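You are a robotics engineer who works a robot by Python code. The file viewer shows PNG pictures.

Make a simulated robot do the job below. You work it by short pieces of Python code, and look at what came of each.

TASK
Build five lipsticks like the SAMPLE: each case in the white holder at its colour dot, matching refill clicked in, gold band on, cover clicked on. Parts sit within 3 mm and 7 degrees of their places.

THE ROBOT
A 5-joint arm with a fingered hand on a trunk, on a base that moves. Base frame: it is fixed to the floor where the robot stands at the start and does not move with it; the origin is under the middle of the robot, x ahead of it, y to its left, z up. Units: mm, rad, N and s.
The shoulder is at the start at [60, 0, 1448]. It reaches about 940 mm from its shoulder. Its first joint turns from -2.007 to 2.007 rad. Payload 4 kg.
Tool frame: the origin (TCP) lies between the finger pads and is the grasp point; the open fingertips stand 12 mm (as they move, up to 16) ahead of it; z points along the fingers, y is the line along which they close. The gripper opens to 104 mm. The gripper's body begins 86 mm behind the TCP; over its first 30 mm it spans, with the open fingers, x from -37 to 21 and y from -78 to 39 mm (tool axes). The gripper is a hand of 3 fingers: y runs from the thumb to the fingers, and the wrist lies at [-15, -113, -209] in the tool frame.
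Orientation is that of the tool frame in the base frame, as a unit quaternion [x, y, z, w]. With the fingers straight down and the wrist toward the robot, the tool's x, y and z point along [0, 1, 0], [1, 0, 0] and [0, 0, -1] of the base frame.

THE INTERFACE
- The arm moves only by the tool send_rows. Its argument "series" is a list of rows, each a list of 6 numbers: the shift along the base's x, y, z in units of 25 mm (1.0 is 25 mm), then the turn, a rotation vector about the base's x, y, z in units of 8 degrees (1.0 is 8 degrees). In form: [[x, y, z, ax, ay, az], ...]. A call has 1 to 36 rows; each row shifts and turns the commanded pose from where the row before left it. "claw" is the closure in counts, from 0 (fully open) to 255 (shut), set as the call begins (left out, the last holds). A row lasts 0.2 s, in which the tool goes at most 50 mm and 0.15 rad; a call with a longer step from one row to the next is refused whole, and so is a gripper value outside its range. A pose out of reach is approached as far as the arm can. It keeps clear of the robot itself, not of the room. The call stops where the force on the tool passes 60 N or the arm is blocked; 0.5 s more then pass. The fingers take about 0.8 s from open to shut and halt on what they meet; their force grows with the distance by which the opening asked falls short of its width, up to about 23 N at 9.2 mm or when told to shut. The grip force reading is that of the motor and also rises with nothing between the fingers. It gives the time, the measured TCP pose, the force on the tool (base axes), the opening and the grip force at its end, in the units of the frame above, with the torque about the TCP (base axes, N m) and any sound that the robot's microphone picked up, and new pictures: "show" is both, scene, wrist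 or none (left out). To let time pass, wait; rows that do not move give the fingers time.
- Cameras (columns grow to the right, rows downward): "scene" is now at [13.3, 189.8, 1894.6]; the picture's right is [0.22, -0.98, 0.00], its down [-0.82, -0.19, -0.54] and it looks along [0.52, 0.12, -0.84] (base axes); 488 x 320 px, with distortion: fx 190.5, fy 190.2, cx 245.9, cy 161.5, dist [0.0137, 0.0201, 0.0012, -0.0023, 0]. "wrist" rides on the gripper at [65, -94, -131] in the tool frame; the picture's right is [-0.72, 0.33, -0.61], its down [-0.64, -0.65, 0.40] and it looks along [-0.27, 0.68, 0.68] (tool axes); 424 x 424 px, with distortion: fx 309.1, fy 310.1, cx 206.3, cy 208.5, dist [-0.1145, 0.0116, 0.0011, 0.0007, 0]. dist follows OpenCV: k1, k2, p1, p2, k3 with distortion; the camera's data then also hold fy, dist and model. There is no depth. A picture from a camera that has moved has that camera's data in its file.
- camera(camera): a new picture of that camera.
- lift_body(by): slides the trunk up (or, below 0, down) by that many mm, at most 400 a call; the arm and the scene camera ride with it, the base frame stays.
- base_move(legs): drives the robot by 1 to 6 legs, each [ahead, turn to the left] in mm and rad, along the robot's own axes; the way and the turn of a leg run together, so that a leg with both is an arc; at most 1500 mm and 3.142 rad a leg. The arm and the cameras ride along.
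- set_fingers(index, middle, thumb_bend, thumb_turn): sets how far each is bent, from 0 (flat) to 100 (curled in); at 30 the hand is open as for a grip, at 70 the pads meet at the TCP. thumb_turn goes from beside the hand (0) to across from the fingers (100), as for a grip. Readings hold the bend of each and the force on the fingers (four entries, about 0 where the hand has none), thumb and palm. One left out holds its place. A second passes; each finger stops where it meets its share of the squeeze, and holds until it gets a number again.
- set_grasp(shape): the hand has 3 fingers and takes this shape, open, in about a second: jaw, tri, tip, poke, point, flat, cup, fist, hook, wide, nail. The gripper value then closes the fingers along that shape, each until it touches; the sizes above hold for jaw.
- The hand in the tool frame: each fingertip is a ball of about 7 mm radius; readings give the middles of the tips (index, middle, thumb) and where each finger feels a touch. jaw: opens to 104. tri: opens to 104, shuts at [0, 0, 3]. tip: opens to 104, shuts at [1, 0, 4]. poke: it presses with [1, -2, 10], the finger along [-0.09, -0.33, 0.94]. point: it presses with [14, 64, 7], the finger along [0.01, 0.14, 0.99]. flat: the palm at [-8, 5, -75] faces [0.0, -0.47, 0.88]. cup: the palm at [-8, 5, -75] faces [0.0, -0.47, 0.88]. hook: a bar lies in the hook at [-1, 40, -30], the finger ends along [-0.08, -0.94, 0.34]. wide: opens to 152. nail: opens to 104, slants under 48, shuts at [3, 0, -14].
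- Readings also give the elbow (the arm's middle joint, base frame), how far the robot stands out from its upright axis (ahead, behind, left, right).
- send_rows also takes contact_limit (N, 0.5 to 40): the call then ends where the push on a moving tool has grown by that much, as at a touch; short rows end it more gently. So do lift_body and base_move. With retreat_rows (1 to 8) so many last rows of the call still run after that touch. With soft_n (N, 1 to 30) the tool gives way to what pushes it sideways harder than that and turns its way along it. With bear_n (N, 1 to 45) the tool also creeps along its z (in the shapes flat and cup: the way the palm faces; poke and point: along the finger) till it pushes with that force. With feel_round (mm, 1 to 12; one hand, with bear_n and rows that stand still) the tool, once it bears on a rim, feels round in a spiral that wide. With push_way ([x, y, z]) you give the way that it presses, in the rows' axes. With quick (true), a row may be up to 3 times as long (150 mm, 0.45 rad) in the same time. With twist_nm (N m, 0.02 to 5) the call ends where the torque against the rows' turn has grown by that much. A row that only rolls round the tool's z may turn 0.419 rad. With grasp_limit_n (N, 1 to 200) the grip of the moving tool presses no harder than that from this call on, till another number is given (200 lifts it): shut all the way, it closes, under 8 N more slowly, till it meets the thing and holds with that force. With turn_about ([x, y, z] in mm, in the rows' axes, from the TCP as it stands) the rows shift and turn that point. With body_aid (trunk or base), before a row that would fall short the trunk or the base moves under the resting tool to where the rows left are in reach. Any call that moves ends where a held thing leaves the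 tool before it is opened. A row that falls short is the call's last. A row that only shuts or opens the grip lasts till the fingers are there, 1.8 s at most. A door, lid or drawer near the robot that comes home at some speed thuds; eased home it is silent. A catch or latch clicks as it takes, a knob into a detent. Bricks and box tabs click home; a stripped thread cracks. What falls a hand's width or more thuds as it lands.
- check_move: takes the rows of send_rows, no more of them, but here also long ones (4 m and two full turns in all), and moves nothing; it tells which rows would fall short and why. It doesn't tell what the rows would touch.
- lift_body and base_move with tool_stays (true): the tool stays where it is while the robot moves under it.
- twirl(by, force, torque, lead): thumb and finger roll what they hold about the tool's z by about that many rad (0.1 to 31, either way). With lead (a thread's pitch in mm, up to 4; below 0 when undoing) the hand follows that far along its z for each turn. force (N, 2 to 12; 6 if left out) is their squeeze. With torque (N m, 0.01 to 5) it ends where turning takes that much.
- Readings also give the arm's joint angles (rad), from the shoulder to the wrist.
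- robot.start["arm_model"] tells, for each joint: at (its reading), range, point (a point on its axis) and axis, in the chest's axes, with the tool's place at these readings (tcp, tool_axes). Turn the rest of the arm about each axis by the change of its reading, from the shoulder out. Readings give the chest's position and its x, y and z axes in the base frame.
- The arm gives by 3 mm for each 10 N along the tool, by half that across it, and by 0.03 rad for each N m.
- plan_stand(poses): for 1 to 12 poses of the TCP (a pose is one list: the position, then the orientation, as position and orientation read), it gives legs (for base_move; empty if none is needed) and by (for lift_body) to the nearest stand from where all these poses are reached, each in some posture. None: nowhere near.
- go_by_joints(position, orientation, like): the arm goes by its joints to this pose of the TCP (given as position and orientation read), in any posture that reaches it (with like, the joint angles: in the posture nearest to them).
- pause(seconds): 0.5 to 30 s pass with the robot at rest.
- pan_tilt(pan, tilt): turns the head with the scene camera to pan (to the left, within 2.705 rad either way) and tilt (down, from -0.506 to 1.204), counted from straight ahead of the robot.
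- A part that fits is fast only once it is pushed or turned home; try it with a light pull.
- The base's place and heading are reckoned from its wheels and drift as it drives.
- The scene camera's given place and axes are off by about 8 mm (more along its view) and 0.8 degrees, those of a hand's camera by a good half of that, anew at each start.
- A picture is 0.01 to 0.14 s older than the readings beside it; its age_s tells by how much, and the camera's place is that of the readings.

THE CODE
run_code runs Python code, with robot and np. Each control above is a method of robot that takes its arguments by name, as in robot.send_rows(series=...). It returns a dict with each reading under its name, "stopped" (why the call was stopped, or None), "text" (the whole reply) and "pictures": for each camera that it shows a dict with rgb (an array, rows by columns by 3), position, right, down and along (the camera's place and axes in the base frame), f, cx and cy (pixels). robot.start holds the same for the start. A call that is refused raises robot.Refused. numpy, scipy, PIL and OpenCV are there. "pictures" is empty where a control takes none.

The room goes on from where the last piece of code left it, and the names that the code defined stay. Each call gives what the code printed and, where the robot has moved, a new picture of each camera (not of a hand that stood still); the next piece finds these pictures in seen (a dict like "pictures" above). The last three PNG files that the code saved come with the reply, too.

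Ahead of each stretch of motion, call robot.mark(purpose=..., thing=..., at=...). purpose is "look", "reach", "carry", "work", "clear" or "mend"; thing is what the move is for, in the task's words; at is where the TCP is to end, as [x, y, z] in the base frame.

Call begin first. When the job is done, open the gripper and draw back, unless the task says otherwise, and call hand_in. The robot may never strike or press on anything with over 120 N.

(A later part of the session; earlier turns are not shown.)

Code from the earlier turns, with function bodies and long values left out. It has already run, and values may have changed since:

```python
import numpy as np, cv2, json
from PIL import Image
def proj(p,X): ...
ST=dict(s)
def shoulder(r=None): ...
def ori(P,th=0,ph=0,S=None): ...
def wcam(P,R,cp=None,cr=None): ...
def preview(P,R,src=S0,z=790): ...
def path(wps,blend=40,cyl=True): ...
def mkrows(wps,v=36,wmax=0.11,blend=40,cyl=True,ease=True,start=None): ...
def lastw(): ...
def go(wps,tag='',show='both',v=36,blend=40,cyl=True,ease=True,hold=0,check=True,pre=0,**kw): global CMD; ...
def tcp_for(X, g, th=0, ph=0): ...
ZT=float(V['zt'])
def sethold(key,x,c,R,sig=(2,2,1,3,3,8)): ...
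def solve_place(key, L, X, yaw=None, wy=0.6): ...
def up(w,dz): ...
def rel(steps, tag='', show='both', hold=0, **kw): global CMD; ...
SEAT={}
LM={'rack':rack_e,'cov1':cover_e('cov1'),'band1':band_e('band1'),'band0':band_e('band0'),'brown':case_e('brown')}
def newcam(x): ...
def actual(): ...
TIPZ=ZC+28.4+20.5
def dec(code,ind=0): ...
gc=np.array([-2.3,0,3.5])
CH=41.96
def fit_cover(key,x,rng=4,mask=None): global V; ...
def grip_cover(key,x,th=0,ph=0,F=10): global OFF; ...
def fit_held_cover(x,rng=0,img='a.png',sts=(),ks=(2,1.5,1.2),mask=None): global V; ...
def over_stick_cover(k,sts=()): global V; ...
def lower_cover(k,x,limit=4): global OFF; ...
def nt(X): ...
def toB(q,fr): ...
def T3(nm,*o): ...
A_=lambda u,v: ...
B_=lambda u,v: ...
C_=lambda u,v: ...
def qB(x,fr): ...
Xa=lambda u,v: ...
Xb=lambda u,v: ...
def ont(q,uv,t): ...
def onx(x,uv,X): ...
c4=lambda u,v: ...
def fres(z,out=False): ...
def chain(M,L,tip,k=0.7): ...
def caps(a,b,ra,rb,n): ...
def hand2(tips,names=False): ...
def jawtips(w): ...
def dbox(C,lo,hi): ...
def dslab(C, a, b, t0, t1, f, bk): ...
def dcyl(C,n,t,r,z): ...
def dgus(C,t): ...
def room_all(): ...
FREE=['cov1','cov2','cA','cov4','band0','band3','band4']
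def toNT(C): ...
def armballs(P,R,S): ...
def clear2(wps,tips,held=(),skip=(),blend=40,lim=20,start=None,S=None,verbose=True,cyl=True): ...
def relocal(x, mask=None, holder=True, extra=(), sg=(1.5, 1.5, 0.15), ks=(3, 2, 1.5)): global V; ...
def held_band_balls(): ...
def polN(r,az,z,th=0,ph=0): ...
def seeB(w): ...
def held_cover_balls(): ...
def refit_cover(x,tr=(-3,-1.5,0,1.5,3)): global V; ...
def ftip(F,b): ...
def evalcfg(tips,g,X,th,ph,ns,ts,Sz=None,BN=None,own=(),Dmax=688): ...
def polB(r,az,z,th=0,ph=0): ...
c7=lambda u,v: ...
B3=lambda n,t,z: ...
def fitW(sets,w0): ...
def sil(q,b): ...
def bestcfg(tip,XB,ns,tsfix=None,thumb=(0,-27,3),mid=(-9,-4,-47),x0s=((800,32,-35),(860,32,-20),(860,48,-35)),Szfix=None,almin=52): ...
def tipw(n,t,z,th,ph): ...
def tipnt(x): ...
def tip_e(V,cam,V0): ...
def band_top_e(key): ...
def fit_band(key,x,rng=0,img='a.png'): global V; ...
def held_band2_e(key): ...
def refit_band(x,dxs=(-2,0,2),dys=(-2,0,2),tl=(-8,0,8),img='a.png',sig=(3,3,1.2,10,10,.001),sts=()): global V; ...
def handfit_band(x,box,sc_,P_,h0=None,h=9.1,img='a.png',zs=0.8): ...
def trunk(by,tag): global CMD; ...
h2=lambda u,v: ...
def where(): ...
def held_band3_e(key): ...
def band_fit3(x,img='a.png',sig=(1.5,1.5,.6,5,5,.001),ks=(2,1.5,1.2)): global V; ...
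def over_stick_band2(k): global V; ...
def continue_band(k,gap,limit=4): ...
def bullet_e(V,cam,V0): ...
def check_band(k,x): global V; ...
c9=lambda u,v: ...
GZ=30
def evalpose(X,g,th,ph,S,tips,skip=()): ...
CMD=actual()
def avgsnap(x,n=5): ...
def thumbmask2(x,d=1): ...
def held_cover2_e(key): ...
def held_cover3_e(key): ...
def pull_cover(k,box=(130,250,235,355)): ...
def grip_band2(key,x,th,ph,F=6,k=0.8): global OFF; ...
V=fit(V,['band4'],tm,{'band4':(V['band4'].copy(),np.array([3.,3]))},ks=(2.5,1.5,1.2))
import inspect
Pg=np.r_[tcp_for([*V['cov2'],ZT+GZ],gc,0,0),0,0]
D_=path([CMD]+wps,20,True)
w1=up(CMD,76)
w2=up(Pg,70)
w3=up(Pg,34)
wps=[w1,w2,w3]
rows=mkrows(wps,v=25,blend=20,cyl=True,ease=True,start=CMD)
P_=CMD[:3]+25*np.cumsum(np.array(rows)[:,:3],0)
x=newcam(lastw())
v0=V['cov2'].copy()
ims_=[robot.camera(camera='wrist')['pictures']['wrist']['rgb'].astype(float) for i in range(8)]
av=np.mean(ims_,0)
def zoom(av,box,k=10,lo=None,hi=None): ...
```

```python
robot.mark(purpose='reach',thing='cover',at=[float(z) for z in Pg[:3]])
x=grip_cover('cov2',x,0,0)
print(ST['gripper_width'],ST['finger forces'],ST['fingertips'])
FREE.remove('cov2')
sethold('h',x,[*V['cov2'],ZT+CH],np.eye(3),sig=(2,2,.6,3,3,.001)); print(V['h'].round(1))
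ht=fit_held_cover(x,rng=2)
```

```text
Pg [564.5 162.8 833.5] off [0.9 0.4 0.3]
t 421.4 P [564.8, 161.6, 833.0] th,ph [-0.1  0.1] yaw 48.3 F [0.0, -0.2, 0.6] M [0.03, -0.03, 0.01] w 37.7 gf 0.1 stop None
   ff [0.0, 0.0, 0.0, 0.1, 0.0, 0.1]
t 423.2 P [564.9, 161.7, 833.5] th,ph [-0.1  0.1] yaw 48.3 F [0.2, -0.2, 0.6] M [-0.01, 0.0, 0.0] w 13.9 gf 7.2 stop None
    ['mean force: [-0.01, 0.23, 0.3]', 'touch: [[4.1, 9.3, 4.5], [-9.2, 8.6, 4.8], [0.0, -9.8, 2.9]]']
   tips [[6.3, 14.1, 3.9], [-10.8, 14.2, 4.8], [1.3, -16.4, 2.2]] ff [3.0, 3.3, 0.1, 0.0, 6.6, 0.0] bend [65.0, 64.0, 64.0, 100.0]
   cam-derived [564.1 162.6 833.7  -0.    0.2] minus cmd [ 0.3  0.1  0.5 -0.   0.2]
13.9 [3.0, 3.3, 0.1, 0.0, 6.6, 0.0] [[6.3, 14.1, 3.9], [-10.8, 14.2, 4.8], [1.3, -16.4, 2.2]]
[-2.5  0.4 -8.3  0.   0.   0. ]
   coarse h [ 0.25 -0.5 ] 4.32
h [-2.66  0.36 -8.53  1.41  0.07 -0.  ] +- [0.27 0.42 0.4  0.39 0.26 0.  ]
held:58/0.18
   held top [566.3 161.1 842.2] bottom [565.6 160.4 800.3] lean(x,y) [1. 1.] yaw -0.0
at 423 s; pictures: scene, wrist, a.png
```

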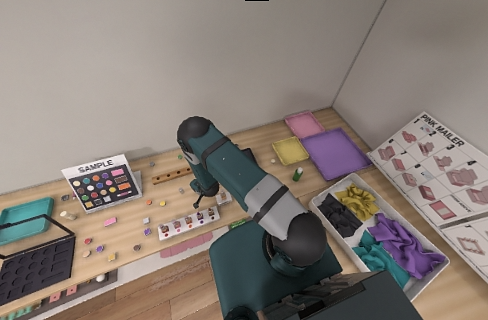

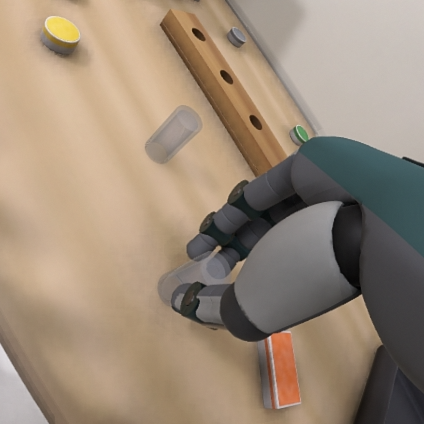

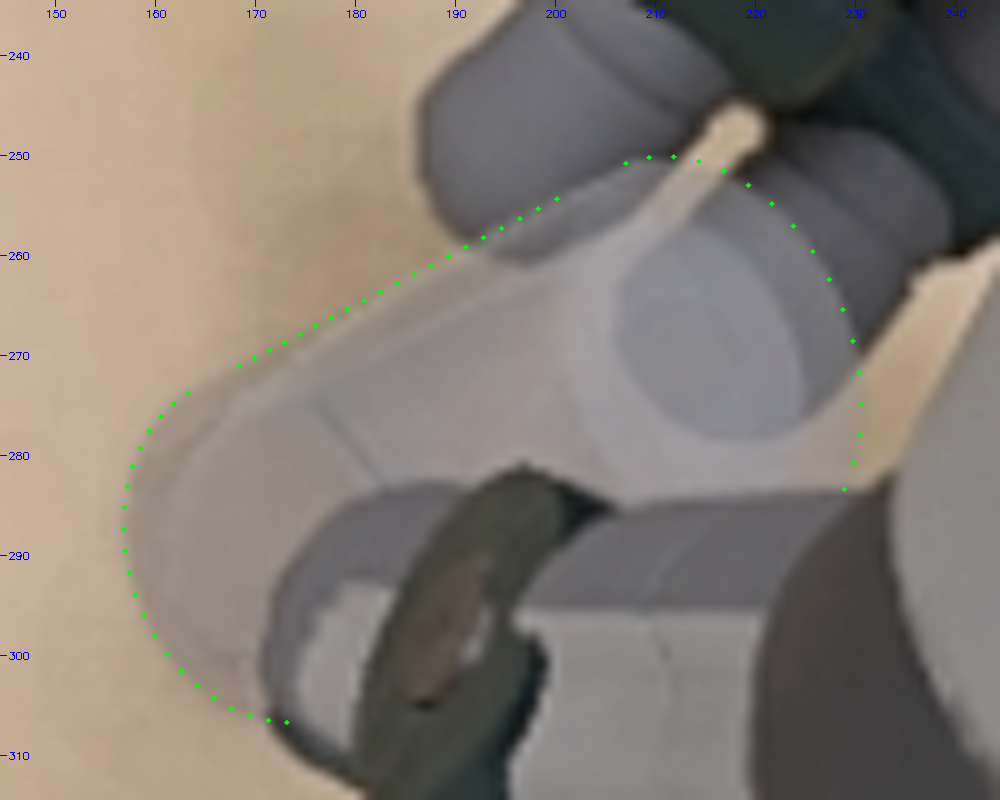

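```python
T=solve_place('h',CH,[*V['s_brown'][:2],TIPZ+3])
w1=up(CMD,45); w2=np.r_[B3(470,-82,T[2]+18),T[3],T[4]]
wps=[w1,w2,up(T,14),T]
clear2(wps,ST['fingertips'],held=held_cover_balls(),lim=40,blend=20)
rows=mkrows(wps,v=25,blend=20,cyl=True,ease=True,start=CMD)
P_=CMD[:3]+25*np.cumsum(np.array(rows)[:,:3],0); print(np.round([[*nt(p[:2]),p[2]] for p in P_],1))
print(robot.check_move(series=rows)['text'])
```

```text
plan [461.1  87.6 925.3] [-0.1  1.6] lean(x,y) [-0. -0.] yaw 4.5
   clearance {'bench': (-3.8, 'held'), 'stick_purple': (39.3, 'held'), 'stick_brown': (0.5, 'held')}
[[545.7 -63.5 844. ]
 [545.3 -63.6 864.4]
 [535.7 -65.6 885.9]
 [518.1 -69.5 901.7]
 [500.1 -73.8 917.1]
 [482.2 -78.5 932.5]
 [460.8 -83.3 941.5]
 [437.2 -87.7 940.5]
 [421.8 -91.  933.7]
 [421.6 -91.1 925.3]]
every row is in reach
fingertips at the last pose, as now bent (base frame): [[465.0, 103.0, 922.0], [479.0, 92.0, 922.0], [451.0, 76.0, 922.0]]
at 423 s; pictures: scene, wrist
```

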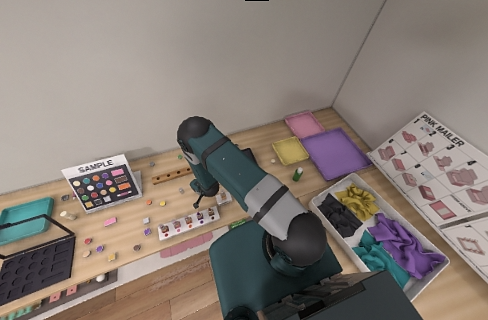

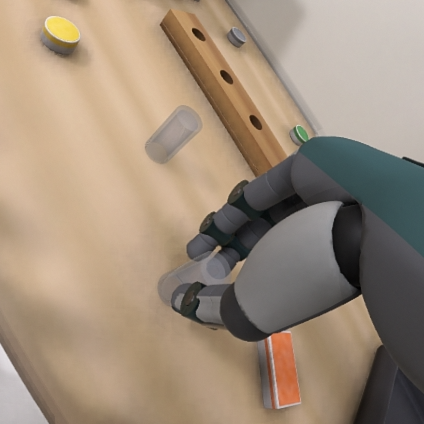

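```python
wps=[w1,up(w2,3),up(T,18),up(T,2)]
robot.mark(purpose='carry',thing='cover',at=[float(z) for z in T[:3]])
r=go(wps,'over_brown_cover',v=25,blend=20,hold=1)
x,d=over_stick_cover('brown')
```

```text
t 425.7 P [460.6, 88.5, 928.0] th,ph [-0.2  1.6] yaw 53.0 F [-0.4, 0.0, -0.3] M [-0.04, 0.02, 0.0] w 14.3 gf 6.8 stop None
    ['touch: [[3.9, 9.2, 4.5], [-8.9, 9.7, 3.9], [0.8, -10.2, 3.4]]']
   cam-derived [460.4  87.2 927.5  -0.1   1.6] minus cmd [-0.7 -0.4  0.3 -0.  -0. ]
h [-3.18 -0.   -8.58  1.51  2.5   0.  ] +- [0.26 0.4  0.39 0.38 0.27 0.  ]
held:55/0.10
   held top [462.8  85.1 936.1] bottom [461.3  86.1 894.2] lean(x,y) [ 2.  -1.4] yaw 4.7
e123 [-0.36 -1.05  0.07  1.04  2.78 -1.17] +- [0.17 0.2  0.11 0.55 0.53 0.55]
H@123:95/0.08 rack@123:43/0.07 cov1@123:32/0.11
   tool fit [460.1  88.  927.8] minus cmd [-1.   0.4  0.5]
ax [462.68  87.01  28.47] +- [0.18 0.07 0.27]
stick@123:42/0.13
   cover bottom - axis [-1.61 -0.07  5.63] lean(x,y) [ 1.9 -1.4] yaw 4.7 ax-s [-0.56  0.92]
at 426 s; pictures: scene, wrist, a.png
```

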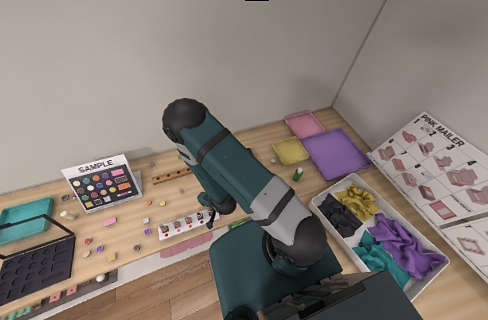

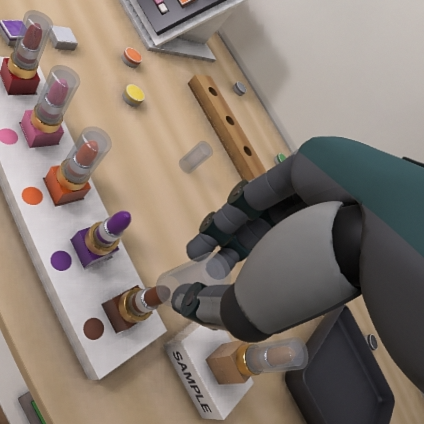

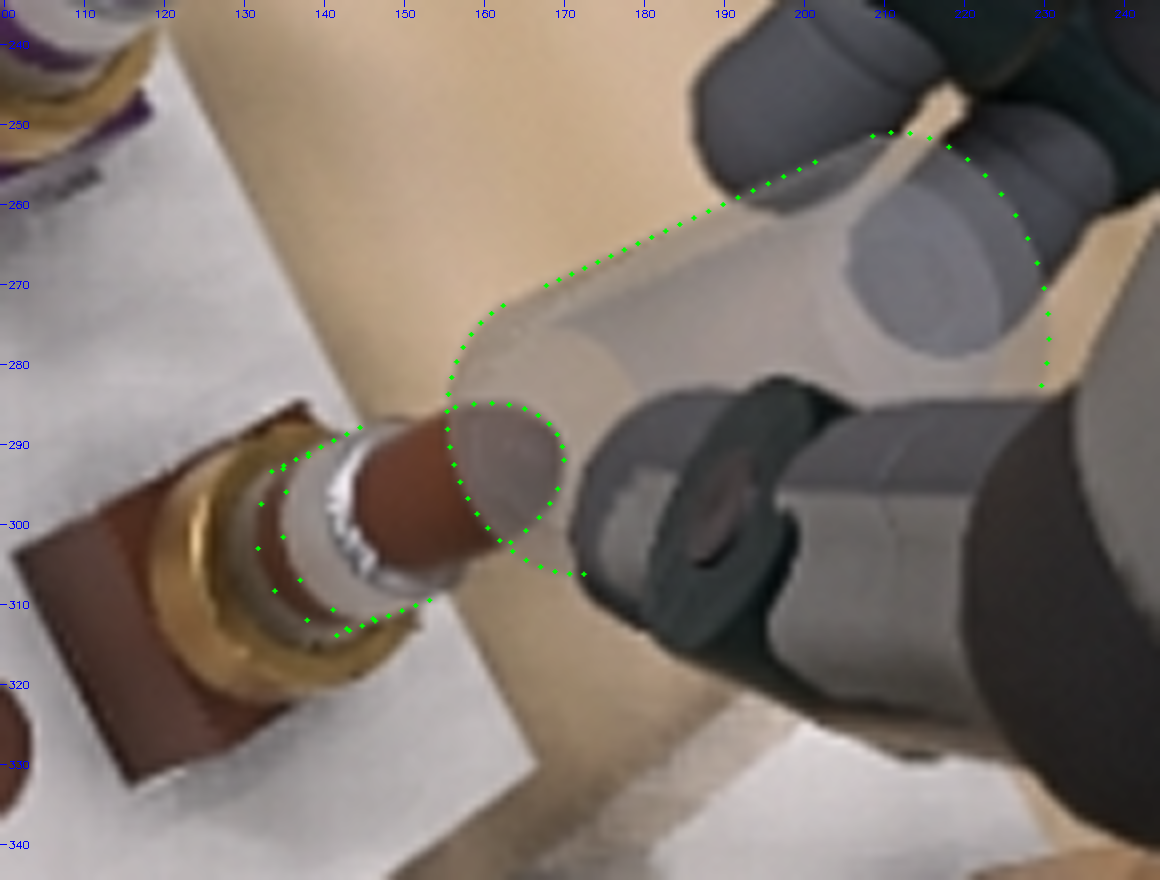

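```python
refit_cover(x)
robot.mark(purpose='work',thing='cover of the brown lipstick',at=[float(V['ax'][0]),float(V['ax'][1]),883.0])
x=lower_cover('brown',x)
print(ST['ft_force'],ST['finger forces'],ST['stopped'])
```

```text
5.22 [-3.27  0.11 -8.34  0.77  2.25  0.  ]
5.215 [-3.21  0.04 -8.55  1.55  2.54  0.  ]
5.214 [-3.2   0.03 -8.54  1.5   2.51  0.  ]
4.12 [-3.37 -0.36 -8.3  -2.19  3.59  0.  ]
   bottom - axis [-0.99  0.3   5.4 ] lean(x,y) [ 1.2 -1.8] yaw 4.7
   plan [460.3  88.7 919.3] [-2.3  0.9] lean(x,y) [-0. -0.] yaw 7.9
t 429.0 P [459.9, 88.5, 882.0] th,ph [-2.3  1. ] yaw 56.0 F [-0.1, 0.5, 1.2] M [0.01, 0.02, 0.01] w 15.6 gf 9.8 stop stopped in row 13: the force on the tool changed by as much as was asked; the commanded pose now lies on the row's line, as far along as the tool got
    ['touch: [[4.1, 9.0, 4.1], [-8.9, 9.1, 3.3], [-0.4, -10.7, 2.8]]', 'heard: snap', "stopped in row 13: the force on the tool changed by as much as was asked; the commanded pose now lies on the row's line, as far along as the tool got"]
   ff [4.8, 6.0, 0.0, 0.1, 9.9, 0.1]
   cam-derived [461.2  88.8 882.4  -2.3   1. ] minus cmd [ 0.1  0.5  4.2 -0.1  0.1]
   gap to band top (if no slip) -0.2 ['heard: snap']
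[-0.1, 0.5, 1.2] [4.8, 6.0, 0.0, 0.1, 9.9, 0.1] stopped in row 13: the force on the tool changed by as much as was asked; the commanded pose now lies on the row's line, as far along as the tool got
at 429 s; pictures: scene, wrist, a.png
```

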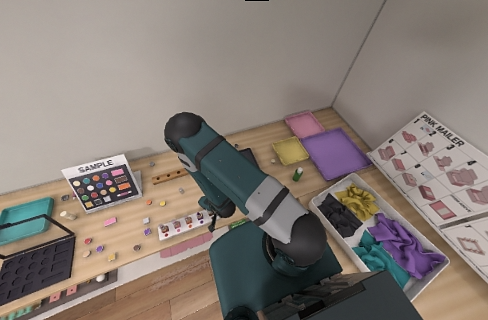

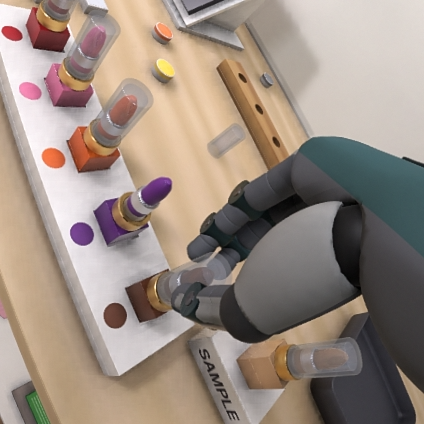

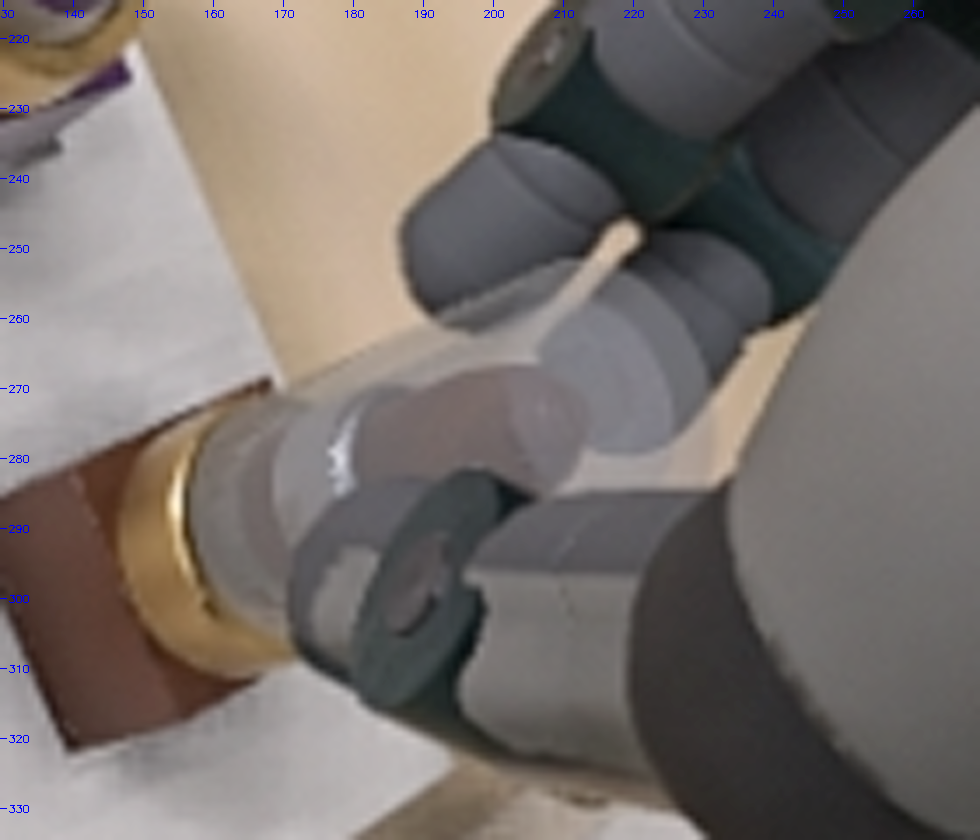

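```python
SEAT['brown']=3; CMD[2]=actual()[2]-0.8
pull_cover('brown',box=(120,245,235,345))
```

```text
t 429.7 P [461.3, 89.9, 886.6] th,ph [-2.3  1. ] yaw 56.0 F [-0.1, -0.1, -0.9] M [-0.01, 0.01, 0.0] w 15.3 gf 6.7 stop None
    ['touch: [[3.9, 8.9, 2.8], [-9.1, 7.8, 4.4], [-0.5, -10.9, 3.0]]']
   ff [2.2, 4.7, 0.1, 0.1, 6.8, 0.0]
   cam-derived [460.9  88.5 886.5  -2.3   0.9] minus cmd [-0.2  0.2  0.9 -0.1  0.1]
   case rise (score,mm) [(np.float64(6.47), 1.32), (np.float64(6.47), 1.47)]
   case rise (score,mm) [(np.float64(5.75), 2.0), (np.float64(6.34), 4.17)]
   rise 2.7 hand 3.6
at 430 s; pictures: scene, wrist, a.png
```

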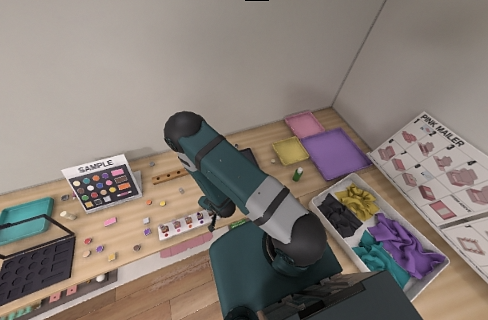

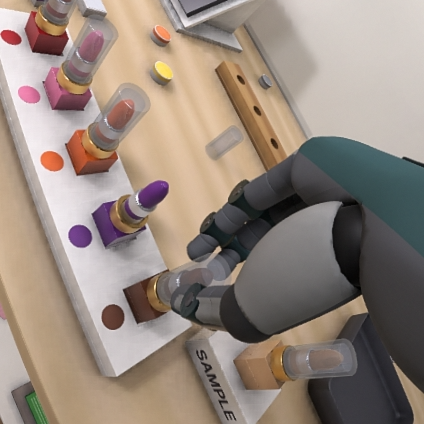

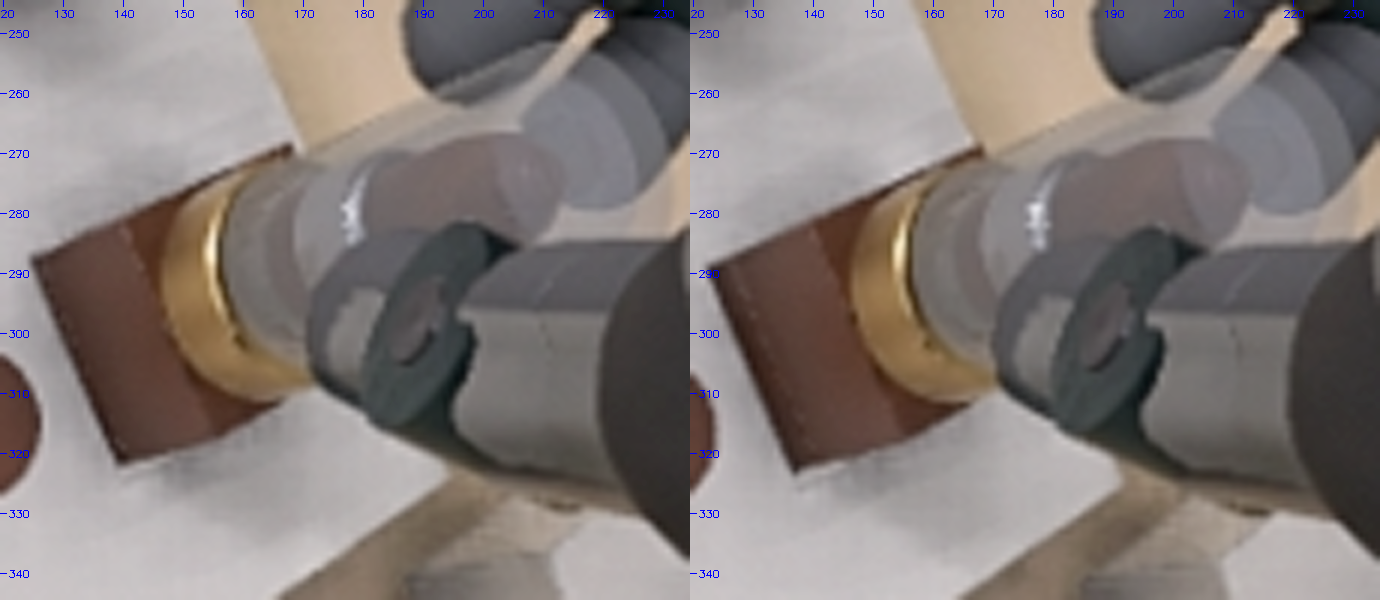

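```python
robot.mark(purpose='work',thing='brown lipstick',at=[float(z) for z in up(CMD,-3.5)[:3]])
rel([(0,0,-2),(0,0,-1.5)],'setback_brown',show='none')
Pg=np.r_[tcp_for([*V['cov1'],ZT+GZ],gc,0,0),0,0]
wps=[up(CMD,52),up(Pg,70),up(Pg,34)]
b_=clear2(wps,jawtips(37),lim=30,blend=20)
rows=mkrows(wps,v=27,blend=20,cyl=True,ease=True,start=CMD)
P_=CMD[:3]+25*np.cumsum(np.array(rows)[:,:3],0); print(np.round([[*nt(p[:2]),p[2]] for p in P_],1))
assert min(v[0] for k,v in b_.items())>4
robot.mark(purpose='reach',thing='cover',at=[float(z) for z in Pg[:3]])
r=go(wps,'pre_cov1',v=27,blend=20,pre=1,claw=163,hold=1)
x=newcam(lastw())
LM.pop('cov1',None)
v0=V['cov1'].copy()
fit_cover('cov1',x,3); print(V['cov1']-v0, nt(V['cov1']))
```

```text
t 430.4 P [460.8, 88.3, 883.7] th,ph [-2.3  1. ] yaw 56.0 F [-0.2, -0.2, -0.1] M [0.03, 0.01, 0.0] w 15.3 gf 7.0 stop None
    ['touch: [[4.4, 8.7, 2.6], [-8.8, 9.8, 3.8], [-0.7, -11.0, 3.0]]']
   ff [2.5, 4.8, 0.0, 0.1, 6.8, 0.0]
   clearance {'stick_purple': (23.3, 'index'), 'stick_brown': (7.0, 'thumbtip'), 'cov1': (19.0, 'thumbtip')}
[[421.8 -90.4 894.5]
 [422.  -90.3 917.9]
 [438.5 -79.6 931.3]
 [461.3 -64.8 927.3]
 [484.  -49.9 923.3]
 [506.7 -34.9 919.4]
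 [529.3 -19.8 915.4]
 [551.9  -4.7 911.5]
 [574.5  10.5 907.5]
 [594.7  24.2 897.2]
 [597.1  25.9 877.1]
 [597.1  25.9 867.5]]
t 434.3 P [576.6, 267.4, 867.2] th,ph [-0.1  0.3] yaw 54.6 F [-0.7, -0.2, -0.4] M [0.0, 0.02, -0.02] w 36.3 gf 0.1 stop None
   cam-derived [576.3 266.8 867.6  -0.1   0.3] minus cmd [ 1.2  1.7  0.1 -0.1  0.3]
   coarse cov1 [0. 0.] 3.67
cov1 [576.62 263.54] +- [0.09 0.06]
c@126:26/0.11
[-0.40432101 -0.17548784] [597.9  23.9]
at 434 s; pictures: scene, wrist, a.png
```

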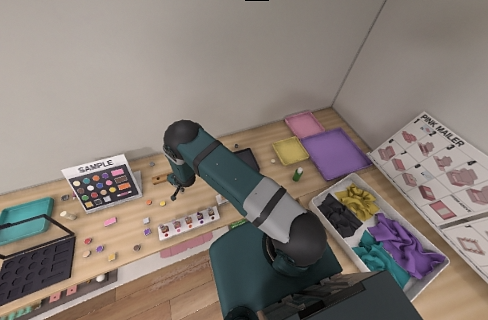

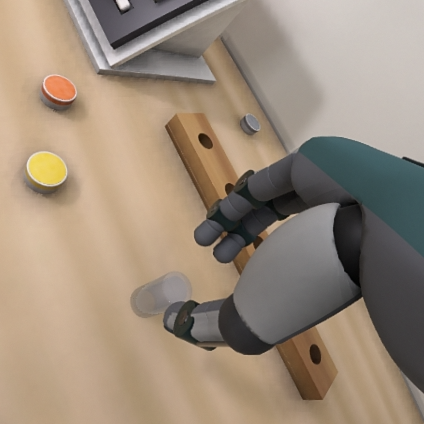

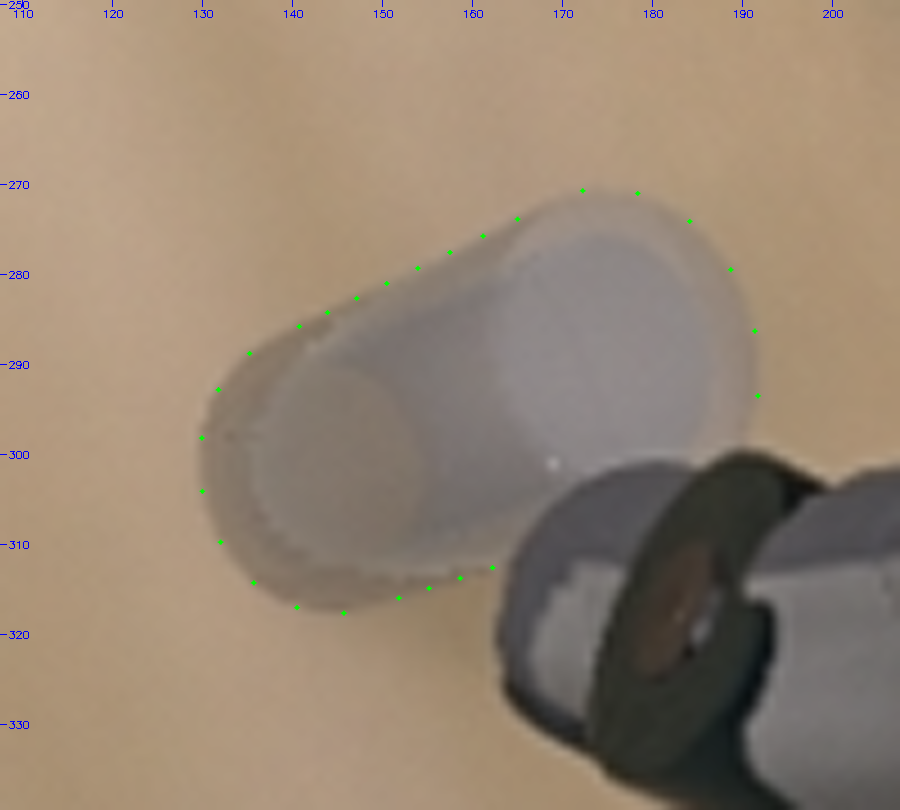

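```python
robot.mark(purpose='reach',thing='cover',at=[float(z) for z in Pg[:3]])
x=grip_cover('cov1',x,0,0)
print(ST['gripper_width'],ST['finger forces'],ST['fingertips'])
FREE.remove('cov1')
sethold('h',x,[*V['cov1'],ZT+CH],np.eye(3),sig=(2,2,.6,3,3,.001)); print(V['h'].round(1))
ht=fit_held_cover(x,rng=2)
T=solve_place('h',CH,[*V['s_purple'][:2],TIPZ+3])
w1=up(CMD,40); w2=np.r_[B3(475,-20,T[2]+21),T[3],T[4]]
wps=[w1,w2,up(T,18),up(T,2)]
clear2(wps,ST['fingertips'],held=held_cover_balls(),lim=40,blend=20)
rows=mkrows(wps,v=27,blend=20,cyl=True,ease=True,start=CMD)
P_=CMD[:3]+25*np.cumsum(np.array(rows)[:,:3],0); print(np.round([[*nt(p[:2]),p[2]] for p in P_],1))
print(robot.check_move(series=rows)['text'])
```

```text
Pg [574.7 264.9 833.5] off [1.2 1.7 0.1]
t 435.5 P [575.7, 265.7, 833.4] th,ph [-0.1  0.3] yaw 54.6 F [0.4, -0.3, -0.7] M [0.0, -0.01, -0.01] w 36.3 gf 0.1 stop None
   ff [0.1, 0.1, 0.0, 0.0, 0.0, 0.0]
t 437.0 P [575.6, 265.6, 833.5] th,ph [-0.1  0.3] yaw 54.6 F [-0.6, 1.3, -0.5] M [0.01, 0.04, 0.0] w 14.9 gf 10.0 stop None
    ['mean force: [0.22, 0.12, 0.05]', 'touch: [[4.3, 10.8, 4.0], [-7.6, 10.8, 3.7], [-0.6, -9.3, 2.4]]']
   tips [[7.2, 14.0, 4.3], [-11.0, 14.7, 3.8], [0.4, -15.5, 3.2]] ff [6.1, 3.1, 0.0, 0.0, 9.6, 0.0] bend [64.0, 64.0, 64.0, 100.0]
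   cam-derived [575.5 264.3 834.5  -0.2   0.2] minus cmd [ 1.6  0.7  1.1 -0.2  0.2]
14.9 [6.1, 3.1, 0.0, 0.0, 9.6, 0.0] [[7.2, 14.0, 4.3], [-11.0, 14.7, 3.8], [0.4, -15.5, 3.2]]
[-1.4  0.  -7.4  0.   0.   0. ]
   coarse h [-1.25  1.  ] 4.4
h [-2.63  1.4  -8.14  1.29  0.3  -0.  ] +- [0.27 0.42 0.41 0.39 0.26 0.  ]
held:50/0.16
   held top [578.4 263.9 842.7] bottom [577.7 263.3 800.7] lean(x,y) [1.  0.9] yaw -0.0
   plan [437.1 137.7 925.6] [-0.5  1.5] lean(x,y) [-0.  0.] yaw 6.2
   clearance {'bench': (-3.9, 'held'), 'stick_orange': (34.3, 'held'), 'stick_purple': (2.5, 'held'), 'stick_brown': (33.1, 'held')}
[[595.4  25.1 845.5]
 [592.6  24.2 868. ]
 [574.3  18.3 886. ]
 [552.2  10.7 899.2]
 [530.3   2.7 912.5]
 [508.5  -5.8 925.8]
 [486.9 -14.8 939. ]
 [462.4 -23.  945.6]
 [436.5 -30.2 944.5]
 [419.8 -35.5 937. ]
 [419.7 -35.6 927.6]]
every row is in reach
fingertips at the last pose, as now bent (base frame): [[438.0, 154.0, 925.0], [454.0, 146.0, 925.0], [430.0, 125.0, 925.0]]
at 437 s; pictures: scene, wrist, a.png
```

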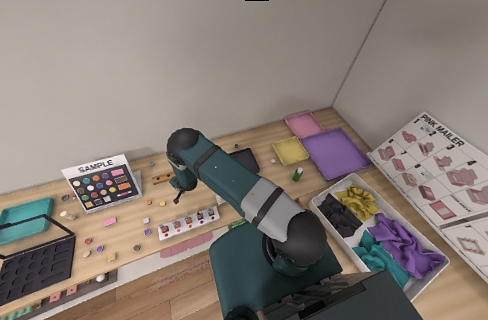

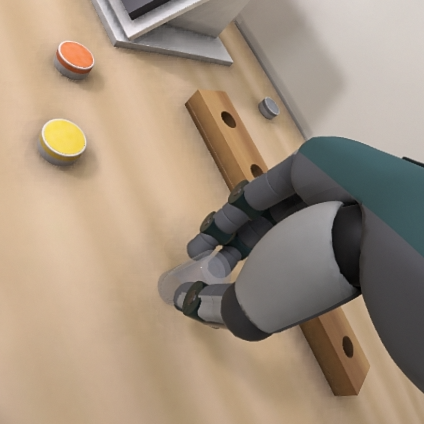

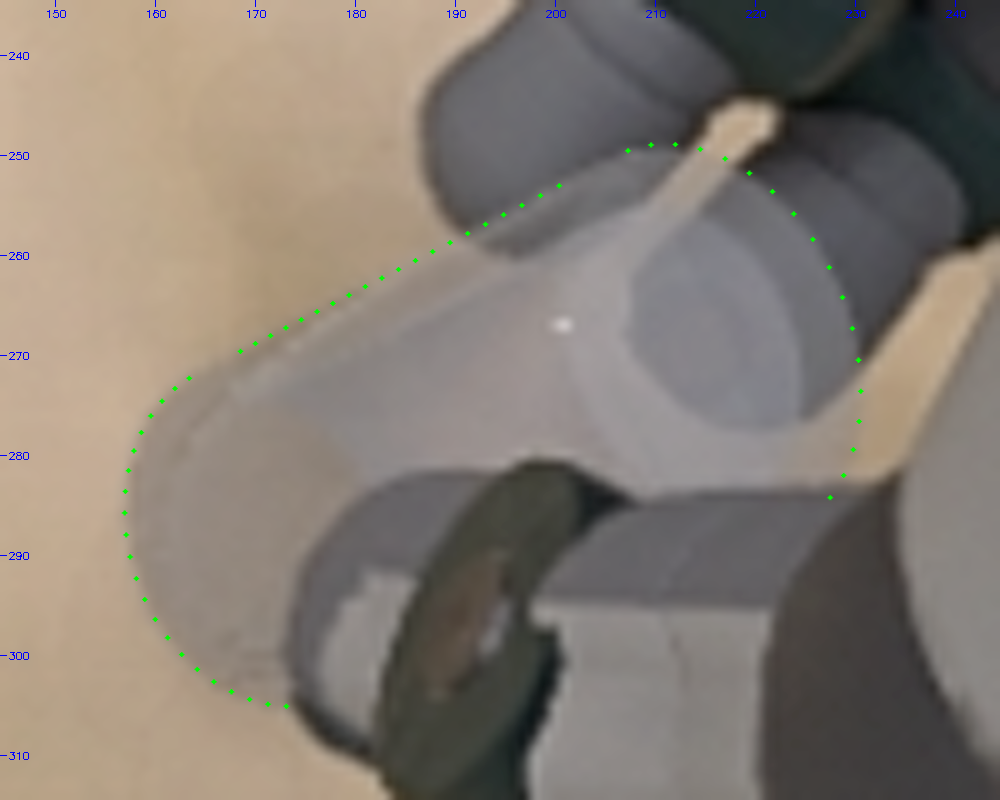

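```python
robot.mark(purpose='carry',thing='cover',at=[float(z) for z in T[:3]])
r=go(wps,'over_purple_cover',v=27,blend=20,hold=1)
x,d=over_stick_cover('purple')
```

```text
t 439.8 P [438.0, 139.0, 929.0] th,ph [-0.5  1.8] yaw 60.7 F [-0.3, 0.7, -0.1] M [-0.02, -0.01, 0.0] w 14.9 gf 9.9 stop None
    ['touch: [[3.6, 10.6, 4.4], [-7.2, 10.3, 3.6], [0.1, -8.0, 2.6]]']
   cam-derived [437.5 138.7 928.7  -0.5   1.7] minus cmd [0.4 1.  1.1 0.  0.2]
h [-2.1   1.5  -8.07  1.89 -0.45 -0.  ] +- [0.25 0.39 0.38 0.36 0.24 0.  ]
held:60/0.13
   held top [439.9 138.8 936.9] bottom [440.3 138.2 894.9] lean(x,y) [-0.4  0.7] yaw 6.1
e128 [ 0.35  0.81 -0.11  0.54  2.39 -1.36] +- [0.16 0.21 0.09 0.62 0.53 0.47]
H@128:125/0.07 rack@128:20/0.10
   tool fit [437.6 139.  928.6] minus cmd [0.5 1.3 1. ]
ax [439.61 137.81  28.45] +- [0.17 0.09 0.27]
stick@128:44/0.15
   cover bottom - axis [0.76 0.78 5.97] lean(x,y) [-0.5  0.7] yaw 6.1 ax-s [-0.32  0.33]
at 440 s; pictures: scene, wrist, a.png
```

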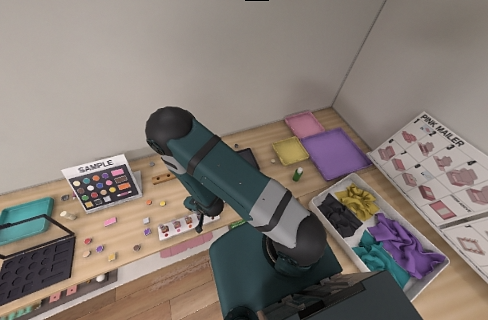

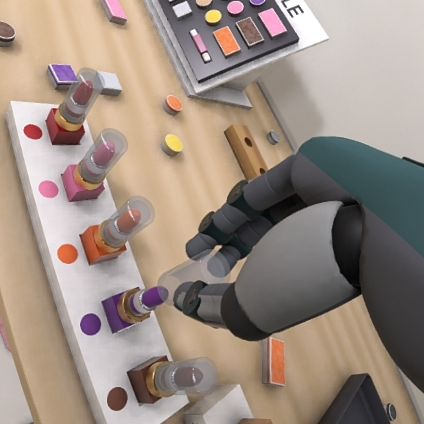

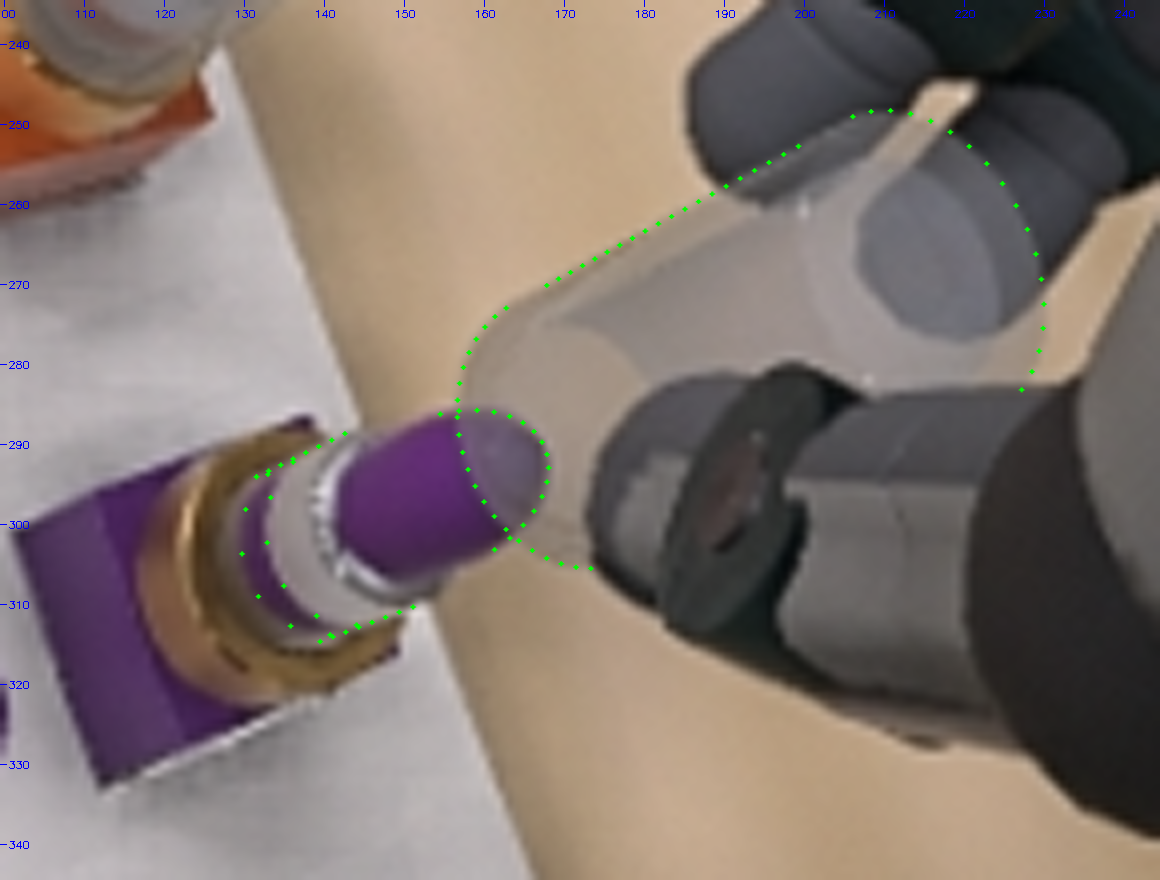

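```python
refit_cover(x)
robot.mark(purpose='work',thing='cover of the purple lipstick',at=[float(V['ax'][0]),float(V['ax'][1]),883.0])
x=lower_cover('purple',x)
print(ST['ft_force'],ST['finger forces'],ST['stopped'])
```

```text
5.235 [-2.09  1.5  -8.08  1.88 -0.45 -0.  ]
5.235 [-2.1   1.5  -8.08  1.88 -0.45 -0.  ]
5.235 [-2.1   1.5  -8.08  1.88 -0.45 -0.  ]
4.181 [-2.29  1.09 -7.98 -1.82  0.49  0.  ]
   bottom - axis [0.75 0.78 5.98] lean(x,y) [-0.5  0.7] yaw 6.1
   plan [437.2 137.9 919.7] [0.3 2.1] lean(x,y) [-0. -0.] yaw 5.2
t 443.1 P [437.4, 138.6, 884.0] th,ph [0.3 2.1] yaw 59.6 F [0.2, -0.6, 2.5] M [0.02, 0.0, 0.01] w 12.4 gf 10.2 stop stopped in row 13: the force on the tool changed by as much as was asked; the commanded pose now lies on the row's line, as far along as the tool got
    ['touch: [[2.7, 9.8, 3.7], [-7.5, 9.6, 3.6], [-0.5, -10.4, 3.6]]', 'heard: snap', "stopped in row 13: the force on the tool changed by as much as was asked; the commanded pose now lies on the row's line, as far along as the tool got"]
   ff [8.4, 4.3, 0.0, 0.0, 10.1, 0.0]
   cam-derived [437.3 138.5 884.2   0.3   2.1] minus cmd [ 0.5  1.7  6.1 -0.   0.2]
   gap to band top (if no slip) 1.4 ['heard: snap']
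[0.2, -0.6, 2.5] [8.4, 4.3, 0.0, 0.0, 10.1, 0.0] stopped in row 13: the force on the tool changed by as much as was asked; the commanded pose now lies on the row's line, as far along as the tool got
at 443 s; pictures: scene, wrist, a.png
```

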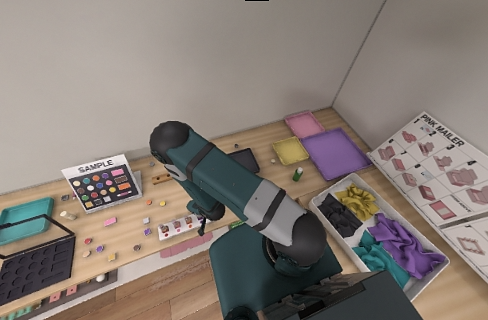

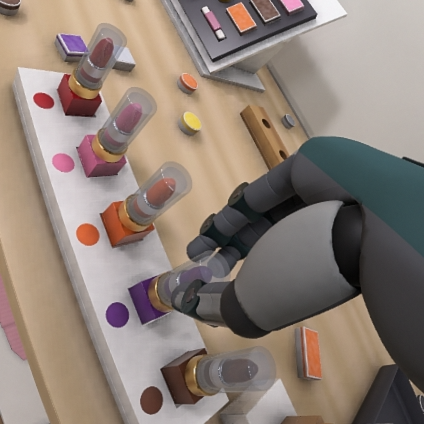

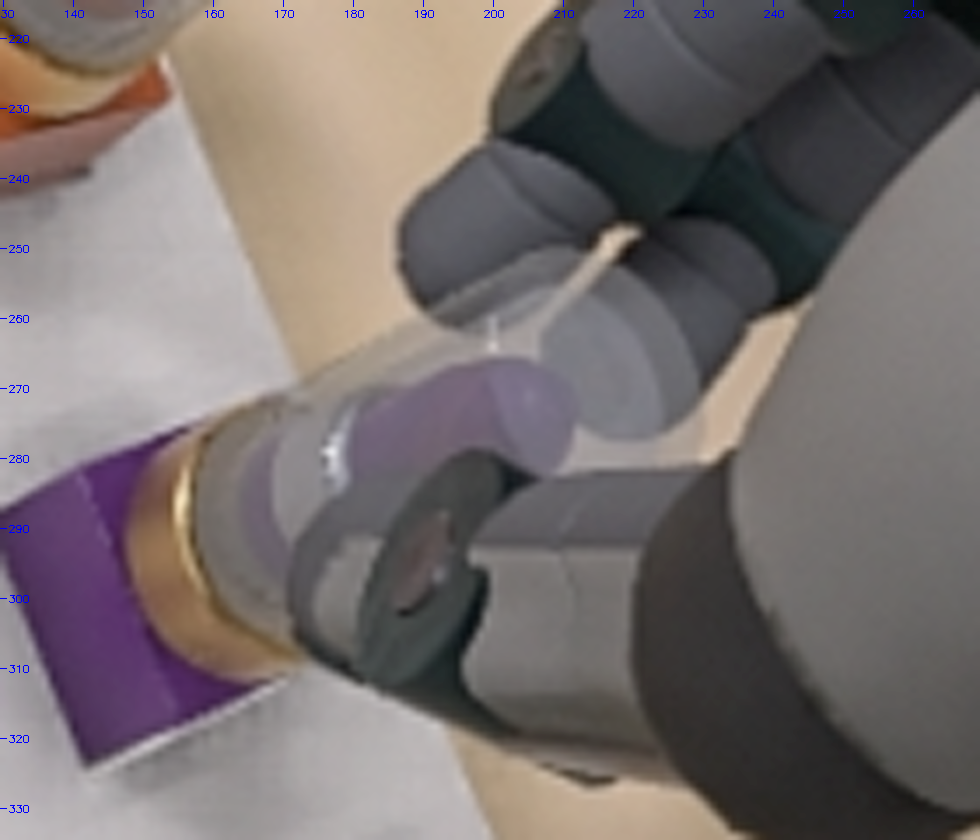

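```python
SEAT['purple']=3; CMD[2]=actual()[2]-0.8
pull_cover('purple',box=(120,245,235,345))
```

```text
t 443.9 P [437.7, 138.0, 886.2] th,ph [0.3 2.1] yaw 59.6 F [0.3, -0.3, -1.7] M [0.0, 0.01, 0.04] w 11.1 gf 9.8 stop None
    ['touch: [[2.9, 9.4, 4.2], [-8.1, 10.1, 3.3], [-0.6, -9.9, 3.5]]']
   ff [7.6, 4.0, 0.0, 0.1, 9.8, 0.0]
   cam-derived [437.  137.2 886.7   0.3   2. ] minus cmd [ 0.2  0.4 -0.7 -0.   0.1]
   case rise (score,mm) [(np.float64(6.46), 0.64), (np.float64(6.45), 1.7)]
   case rise (score,mm) [(np.float64(5.67), -2.74), (np.float64(5.63), 2.45)]
   rise -3.4 hand 2.5
at 444 s; pictures: scene, wrist, a.png
```

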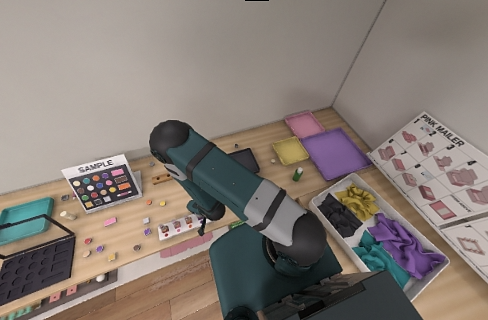

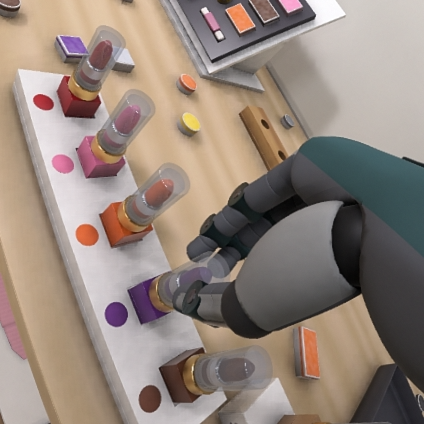

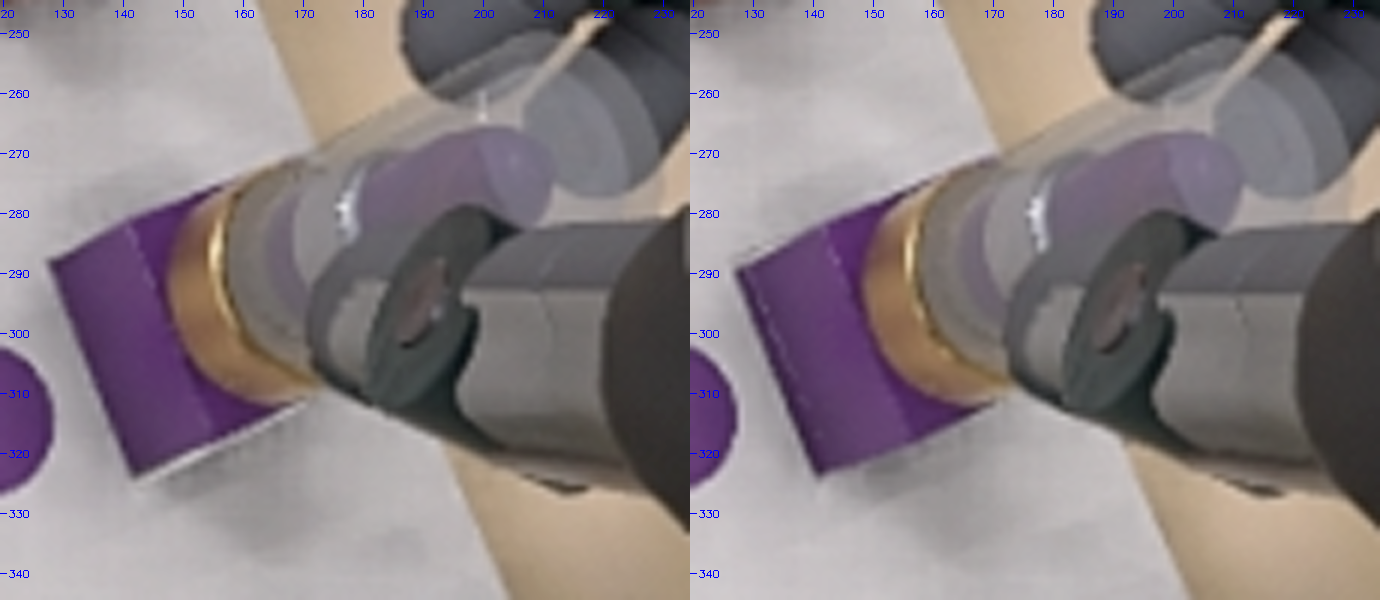

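```python
dec(wcam); dec(preview); dec(seeB)
```

```text
def wcam ('P', 'R', 'cp', 'cr') : L16:; for in ('f', 'fy', 'cx', 'cy', 'dist'); k=it; [MAP_ADD]; ->L16; L44:; W0[k]; d=k; k={}; IF_NOT_NONE cr ->L70; ->L72; L70:; L72:; Rc=(CAM_R@cr); IF_NOT_NONE cp ->L158; ->L160; L158:; L160:; np.array(P)(position=(R+(CAM_P@cp)),right=Rc[(:,0)],down=Rc[(:,1)],along=Rc[(:,2)]); return d; R; k=k
def preview ('P', 'R', 'src', 'z') : c=wcam(P,R); d=(NRM@Rof(c).T); X=(c['position']+(d*((z-c['position'][2])/np.minimum(d[(:,2)],-0.001))[(:,None)])); uv=proj(src,X).astype(np.float32); im=cv2.remap(np.ascontiguousarray(src['rgb']),uv[(:,0)].reshape(424,424),uv[(:,1)].reshape(424,424),cv2.INTER_LINEAR); cv2.polylines(im,[HANDPOLY.astype(np.int32)],True,(0, 255, 0),1); L604:; for in ((345, 295), (362, 248), (378, 203), (394, 157), (410, 110)); h=it; u=proj(c,[h[0],h[1],812])[0]; cv2.circle(im,(int(u[0]),int(u[1])),6,(255, 0, 0),1); ->L604; L762:; ?; return im
def seeB ('w',) : q=wcam(w[:3],ori(w[:3],w[3],w[4])); u=proj(q,B5)[0]; c=toNT(q['position'][None])[0]; L=np.linspace(c,[]+*(866, 425, 809),300); O=room_all(); L234:; for in ('board', 'gusL', 'cream', 'lid'); k=it; [MAP_ADD]; ->L234; L330:; round(float(O[k](L).min()),1); occ=k; k={}; print(nt(w),w[2],'pix',u.round(),'cam',c.round(),occ); return None; k; k=?
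at 444 s; pictures: none, as the robot has not moved
```

```python
ks_=['red','pink','orange','purple','brown']
for (n_,t_,z_,th_,ph_) in [(440,-110,965,0,0),(460,-120,975,0,0),(470,-130,985,0,0),(480,-140,990,0,0),(460,-150,985,0,0),(500,-120,1000,0,0),(440,-90,960,0,0)]:
    w=np.r_[B3(n_,t_,z_),th_,ph_]; R=ori(w[:3],th_,ph_); q=wcam(w[:3],R); _,D=armballs(w[:3],R,shoulder())
    print((n_,t_,z_),'D',round(D),[ (proj(q,np.r_[V['s_'+k][:2],821])[0].round().astype(int).tolist(),proj(q,np.r_[V['s_'+k][:2],892])[0].round().astype(int).tolist()) for k in ('red','purple','brown')])
    clear2([up(CMD,46),w],jawtips(104),lim=40,blend=20,start=up(CMD,-3.5))
```

```text
(440, -110, 965) D 301 [([-29, 93], [-20, 34]), ([45, 248], [69, 216]), ([78, 304], [109, 286])]
   clearance {'stick_orange': (21.0, 'index'), 'stick_purple': (31.0, 'index'), 'stick_brown': (32.8, 'thumb')}
(460, -120, 975) D 307 [([-68, 97], [-66, 37]), ([12, 254], [28, 223]), ([47, 310], [72, 294])]
   clearance {'stick_orange': (21.0, 'index'), 'stick_purple': (31.0, 'index'), 'stick_brown': (32.8, 'thumb')}
(470, -130, 985) D 307 [([-92, 101], [-96, 42]), ([-9, 256], [1, 226]), ([28, 311], [47, 295])]
   clearance {'stick_orange': (21.0, 'index'), 'stick_purple': (31.0, 'index'), 'stick_brown': (32.8, 'thumb')}
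(480, -140, 990) D 309 [([-117, 102], [-125, 43]), ([-29, 258], [-25, 227]), ([9, 312], [23, 296])]
   clearance {'stick_orange': (21.0, 'index'), 'stick_purple': (31.0, 'index'), 'stick_brown': (32.8, 'thumb')}
(460, -150, 985) D 292 [([-101, 87], [-105, 26]), ([-14, 236], [-5, 201]), ([24, 288], [41, 266])]
   clearance {'stick_orange': (21.0, 'index'), 'stick_purple': (31.0, 'index'), 'stick_brown': (32.8, 'thumb')}
(500, -120, 1000) D 328 [([-122, 128], [-134, 72]), ([-38, 289], [-37, 267]), ([0, 345], [11, 338])]
   clearance {'stick_orange': (21.0, 'index'), 'stick_purple': (31.0, 'index'), 'stick_brown': (32.8, 'thumb')}
(440, -90, 960) D 312 [([-10, 104], [3, 47]), ([60, 264], [88, 236]), ([91, 323], [126, 309])]
   clearance {'stick_orange': (21.0, 'index'), 'stick_purple': (31.0, 'index'), 'stick_brown': (32.8, 'thumb')}
at 444 s; pictures: none, as the robot has not moved
```

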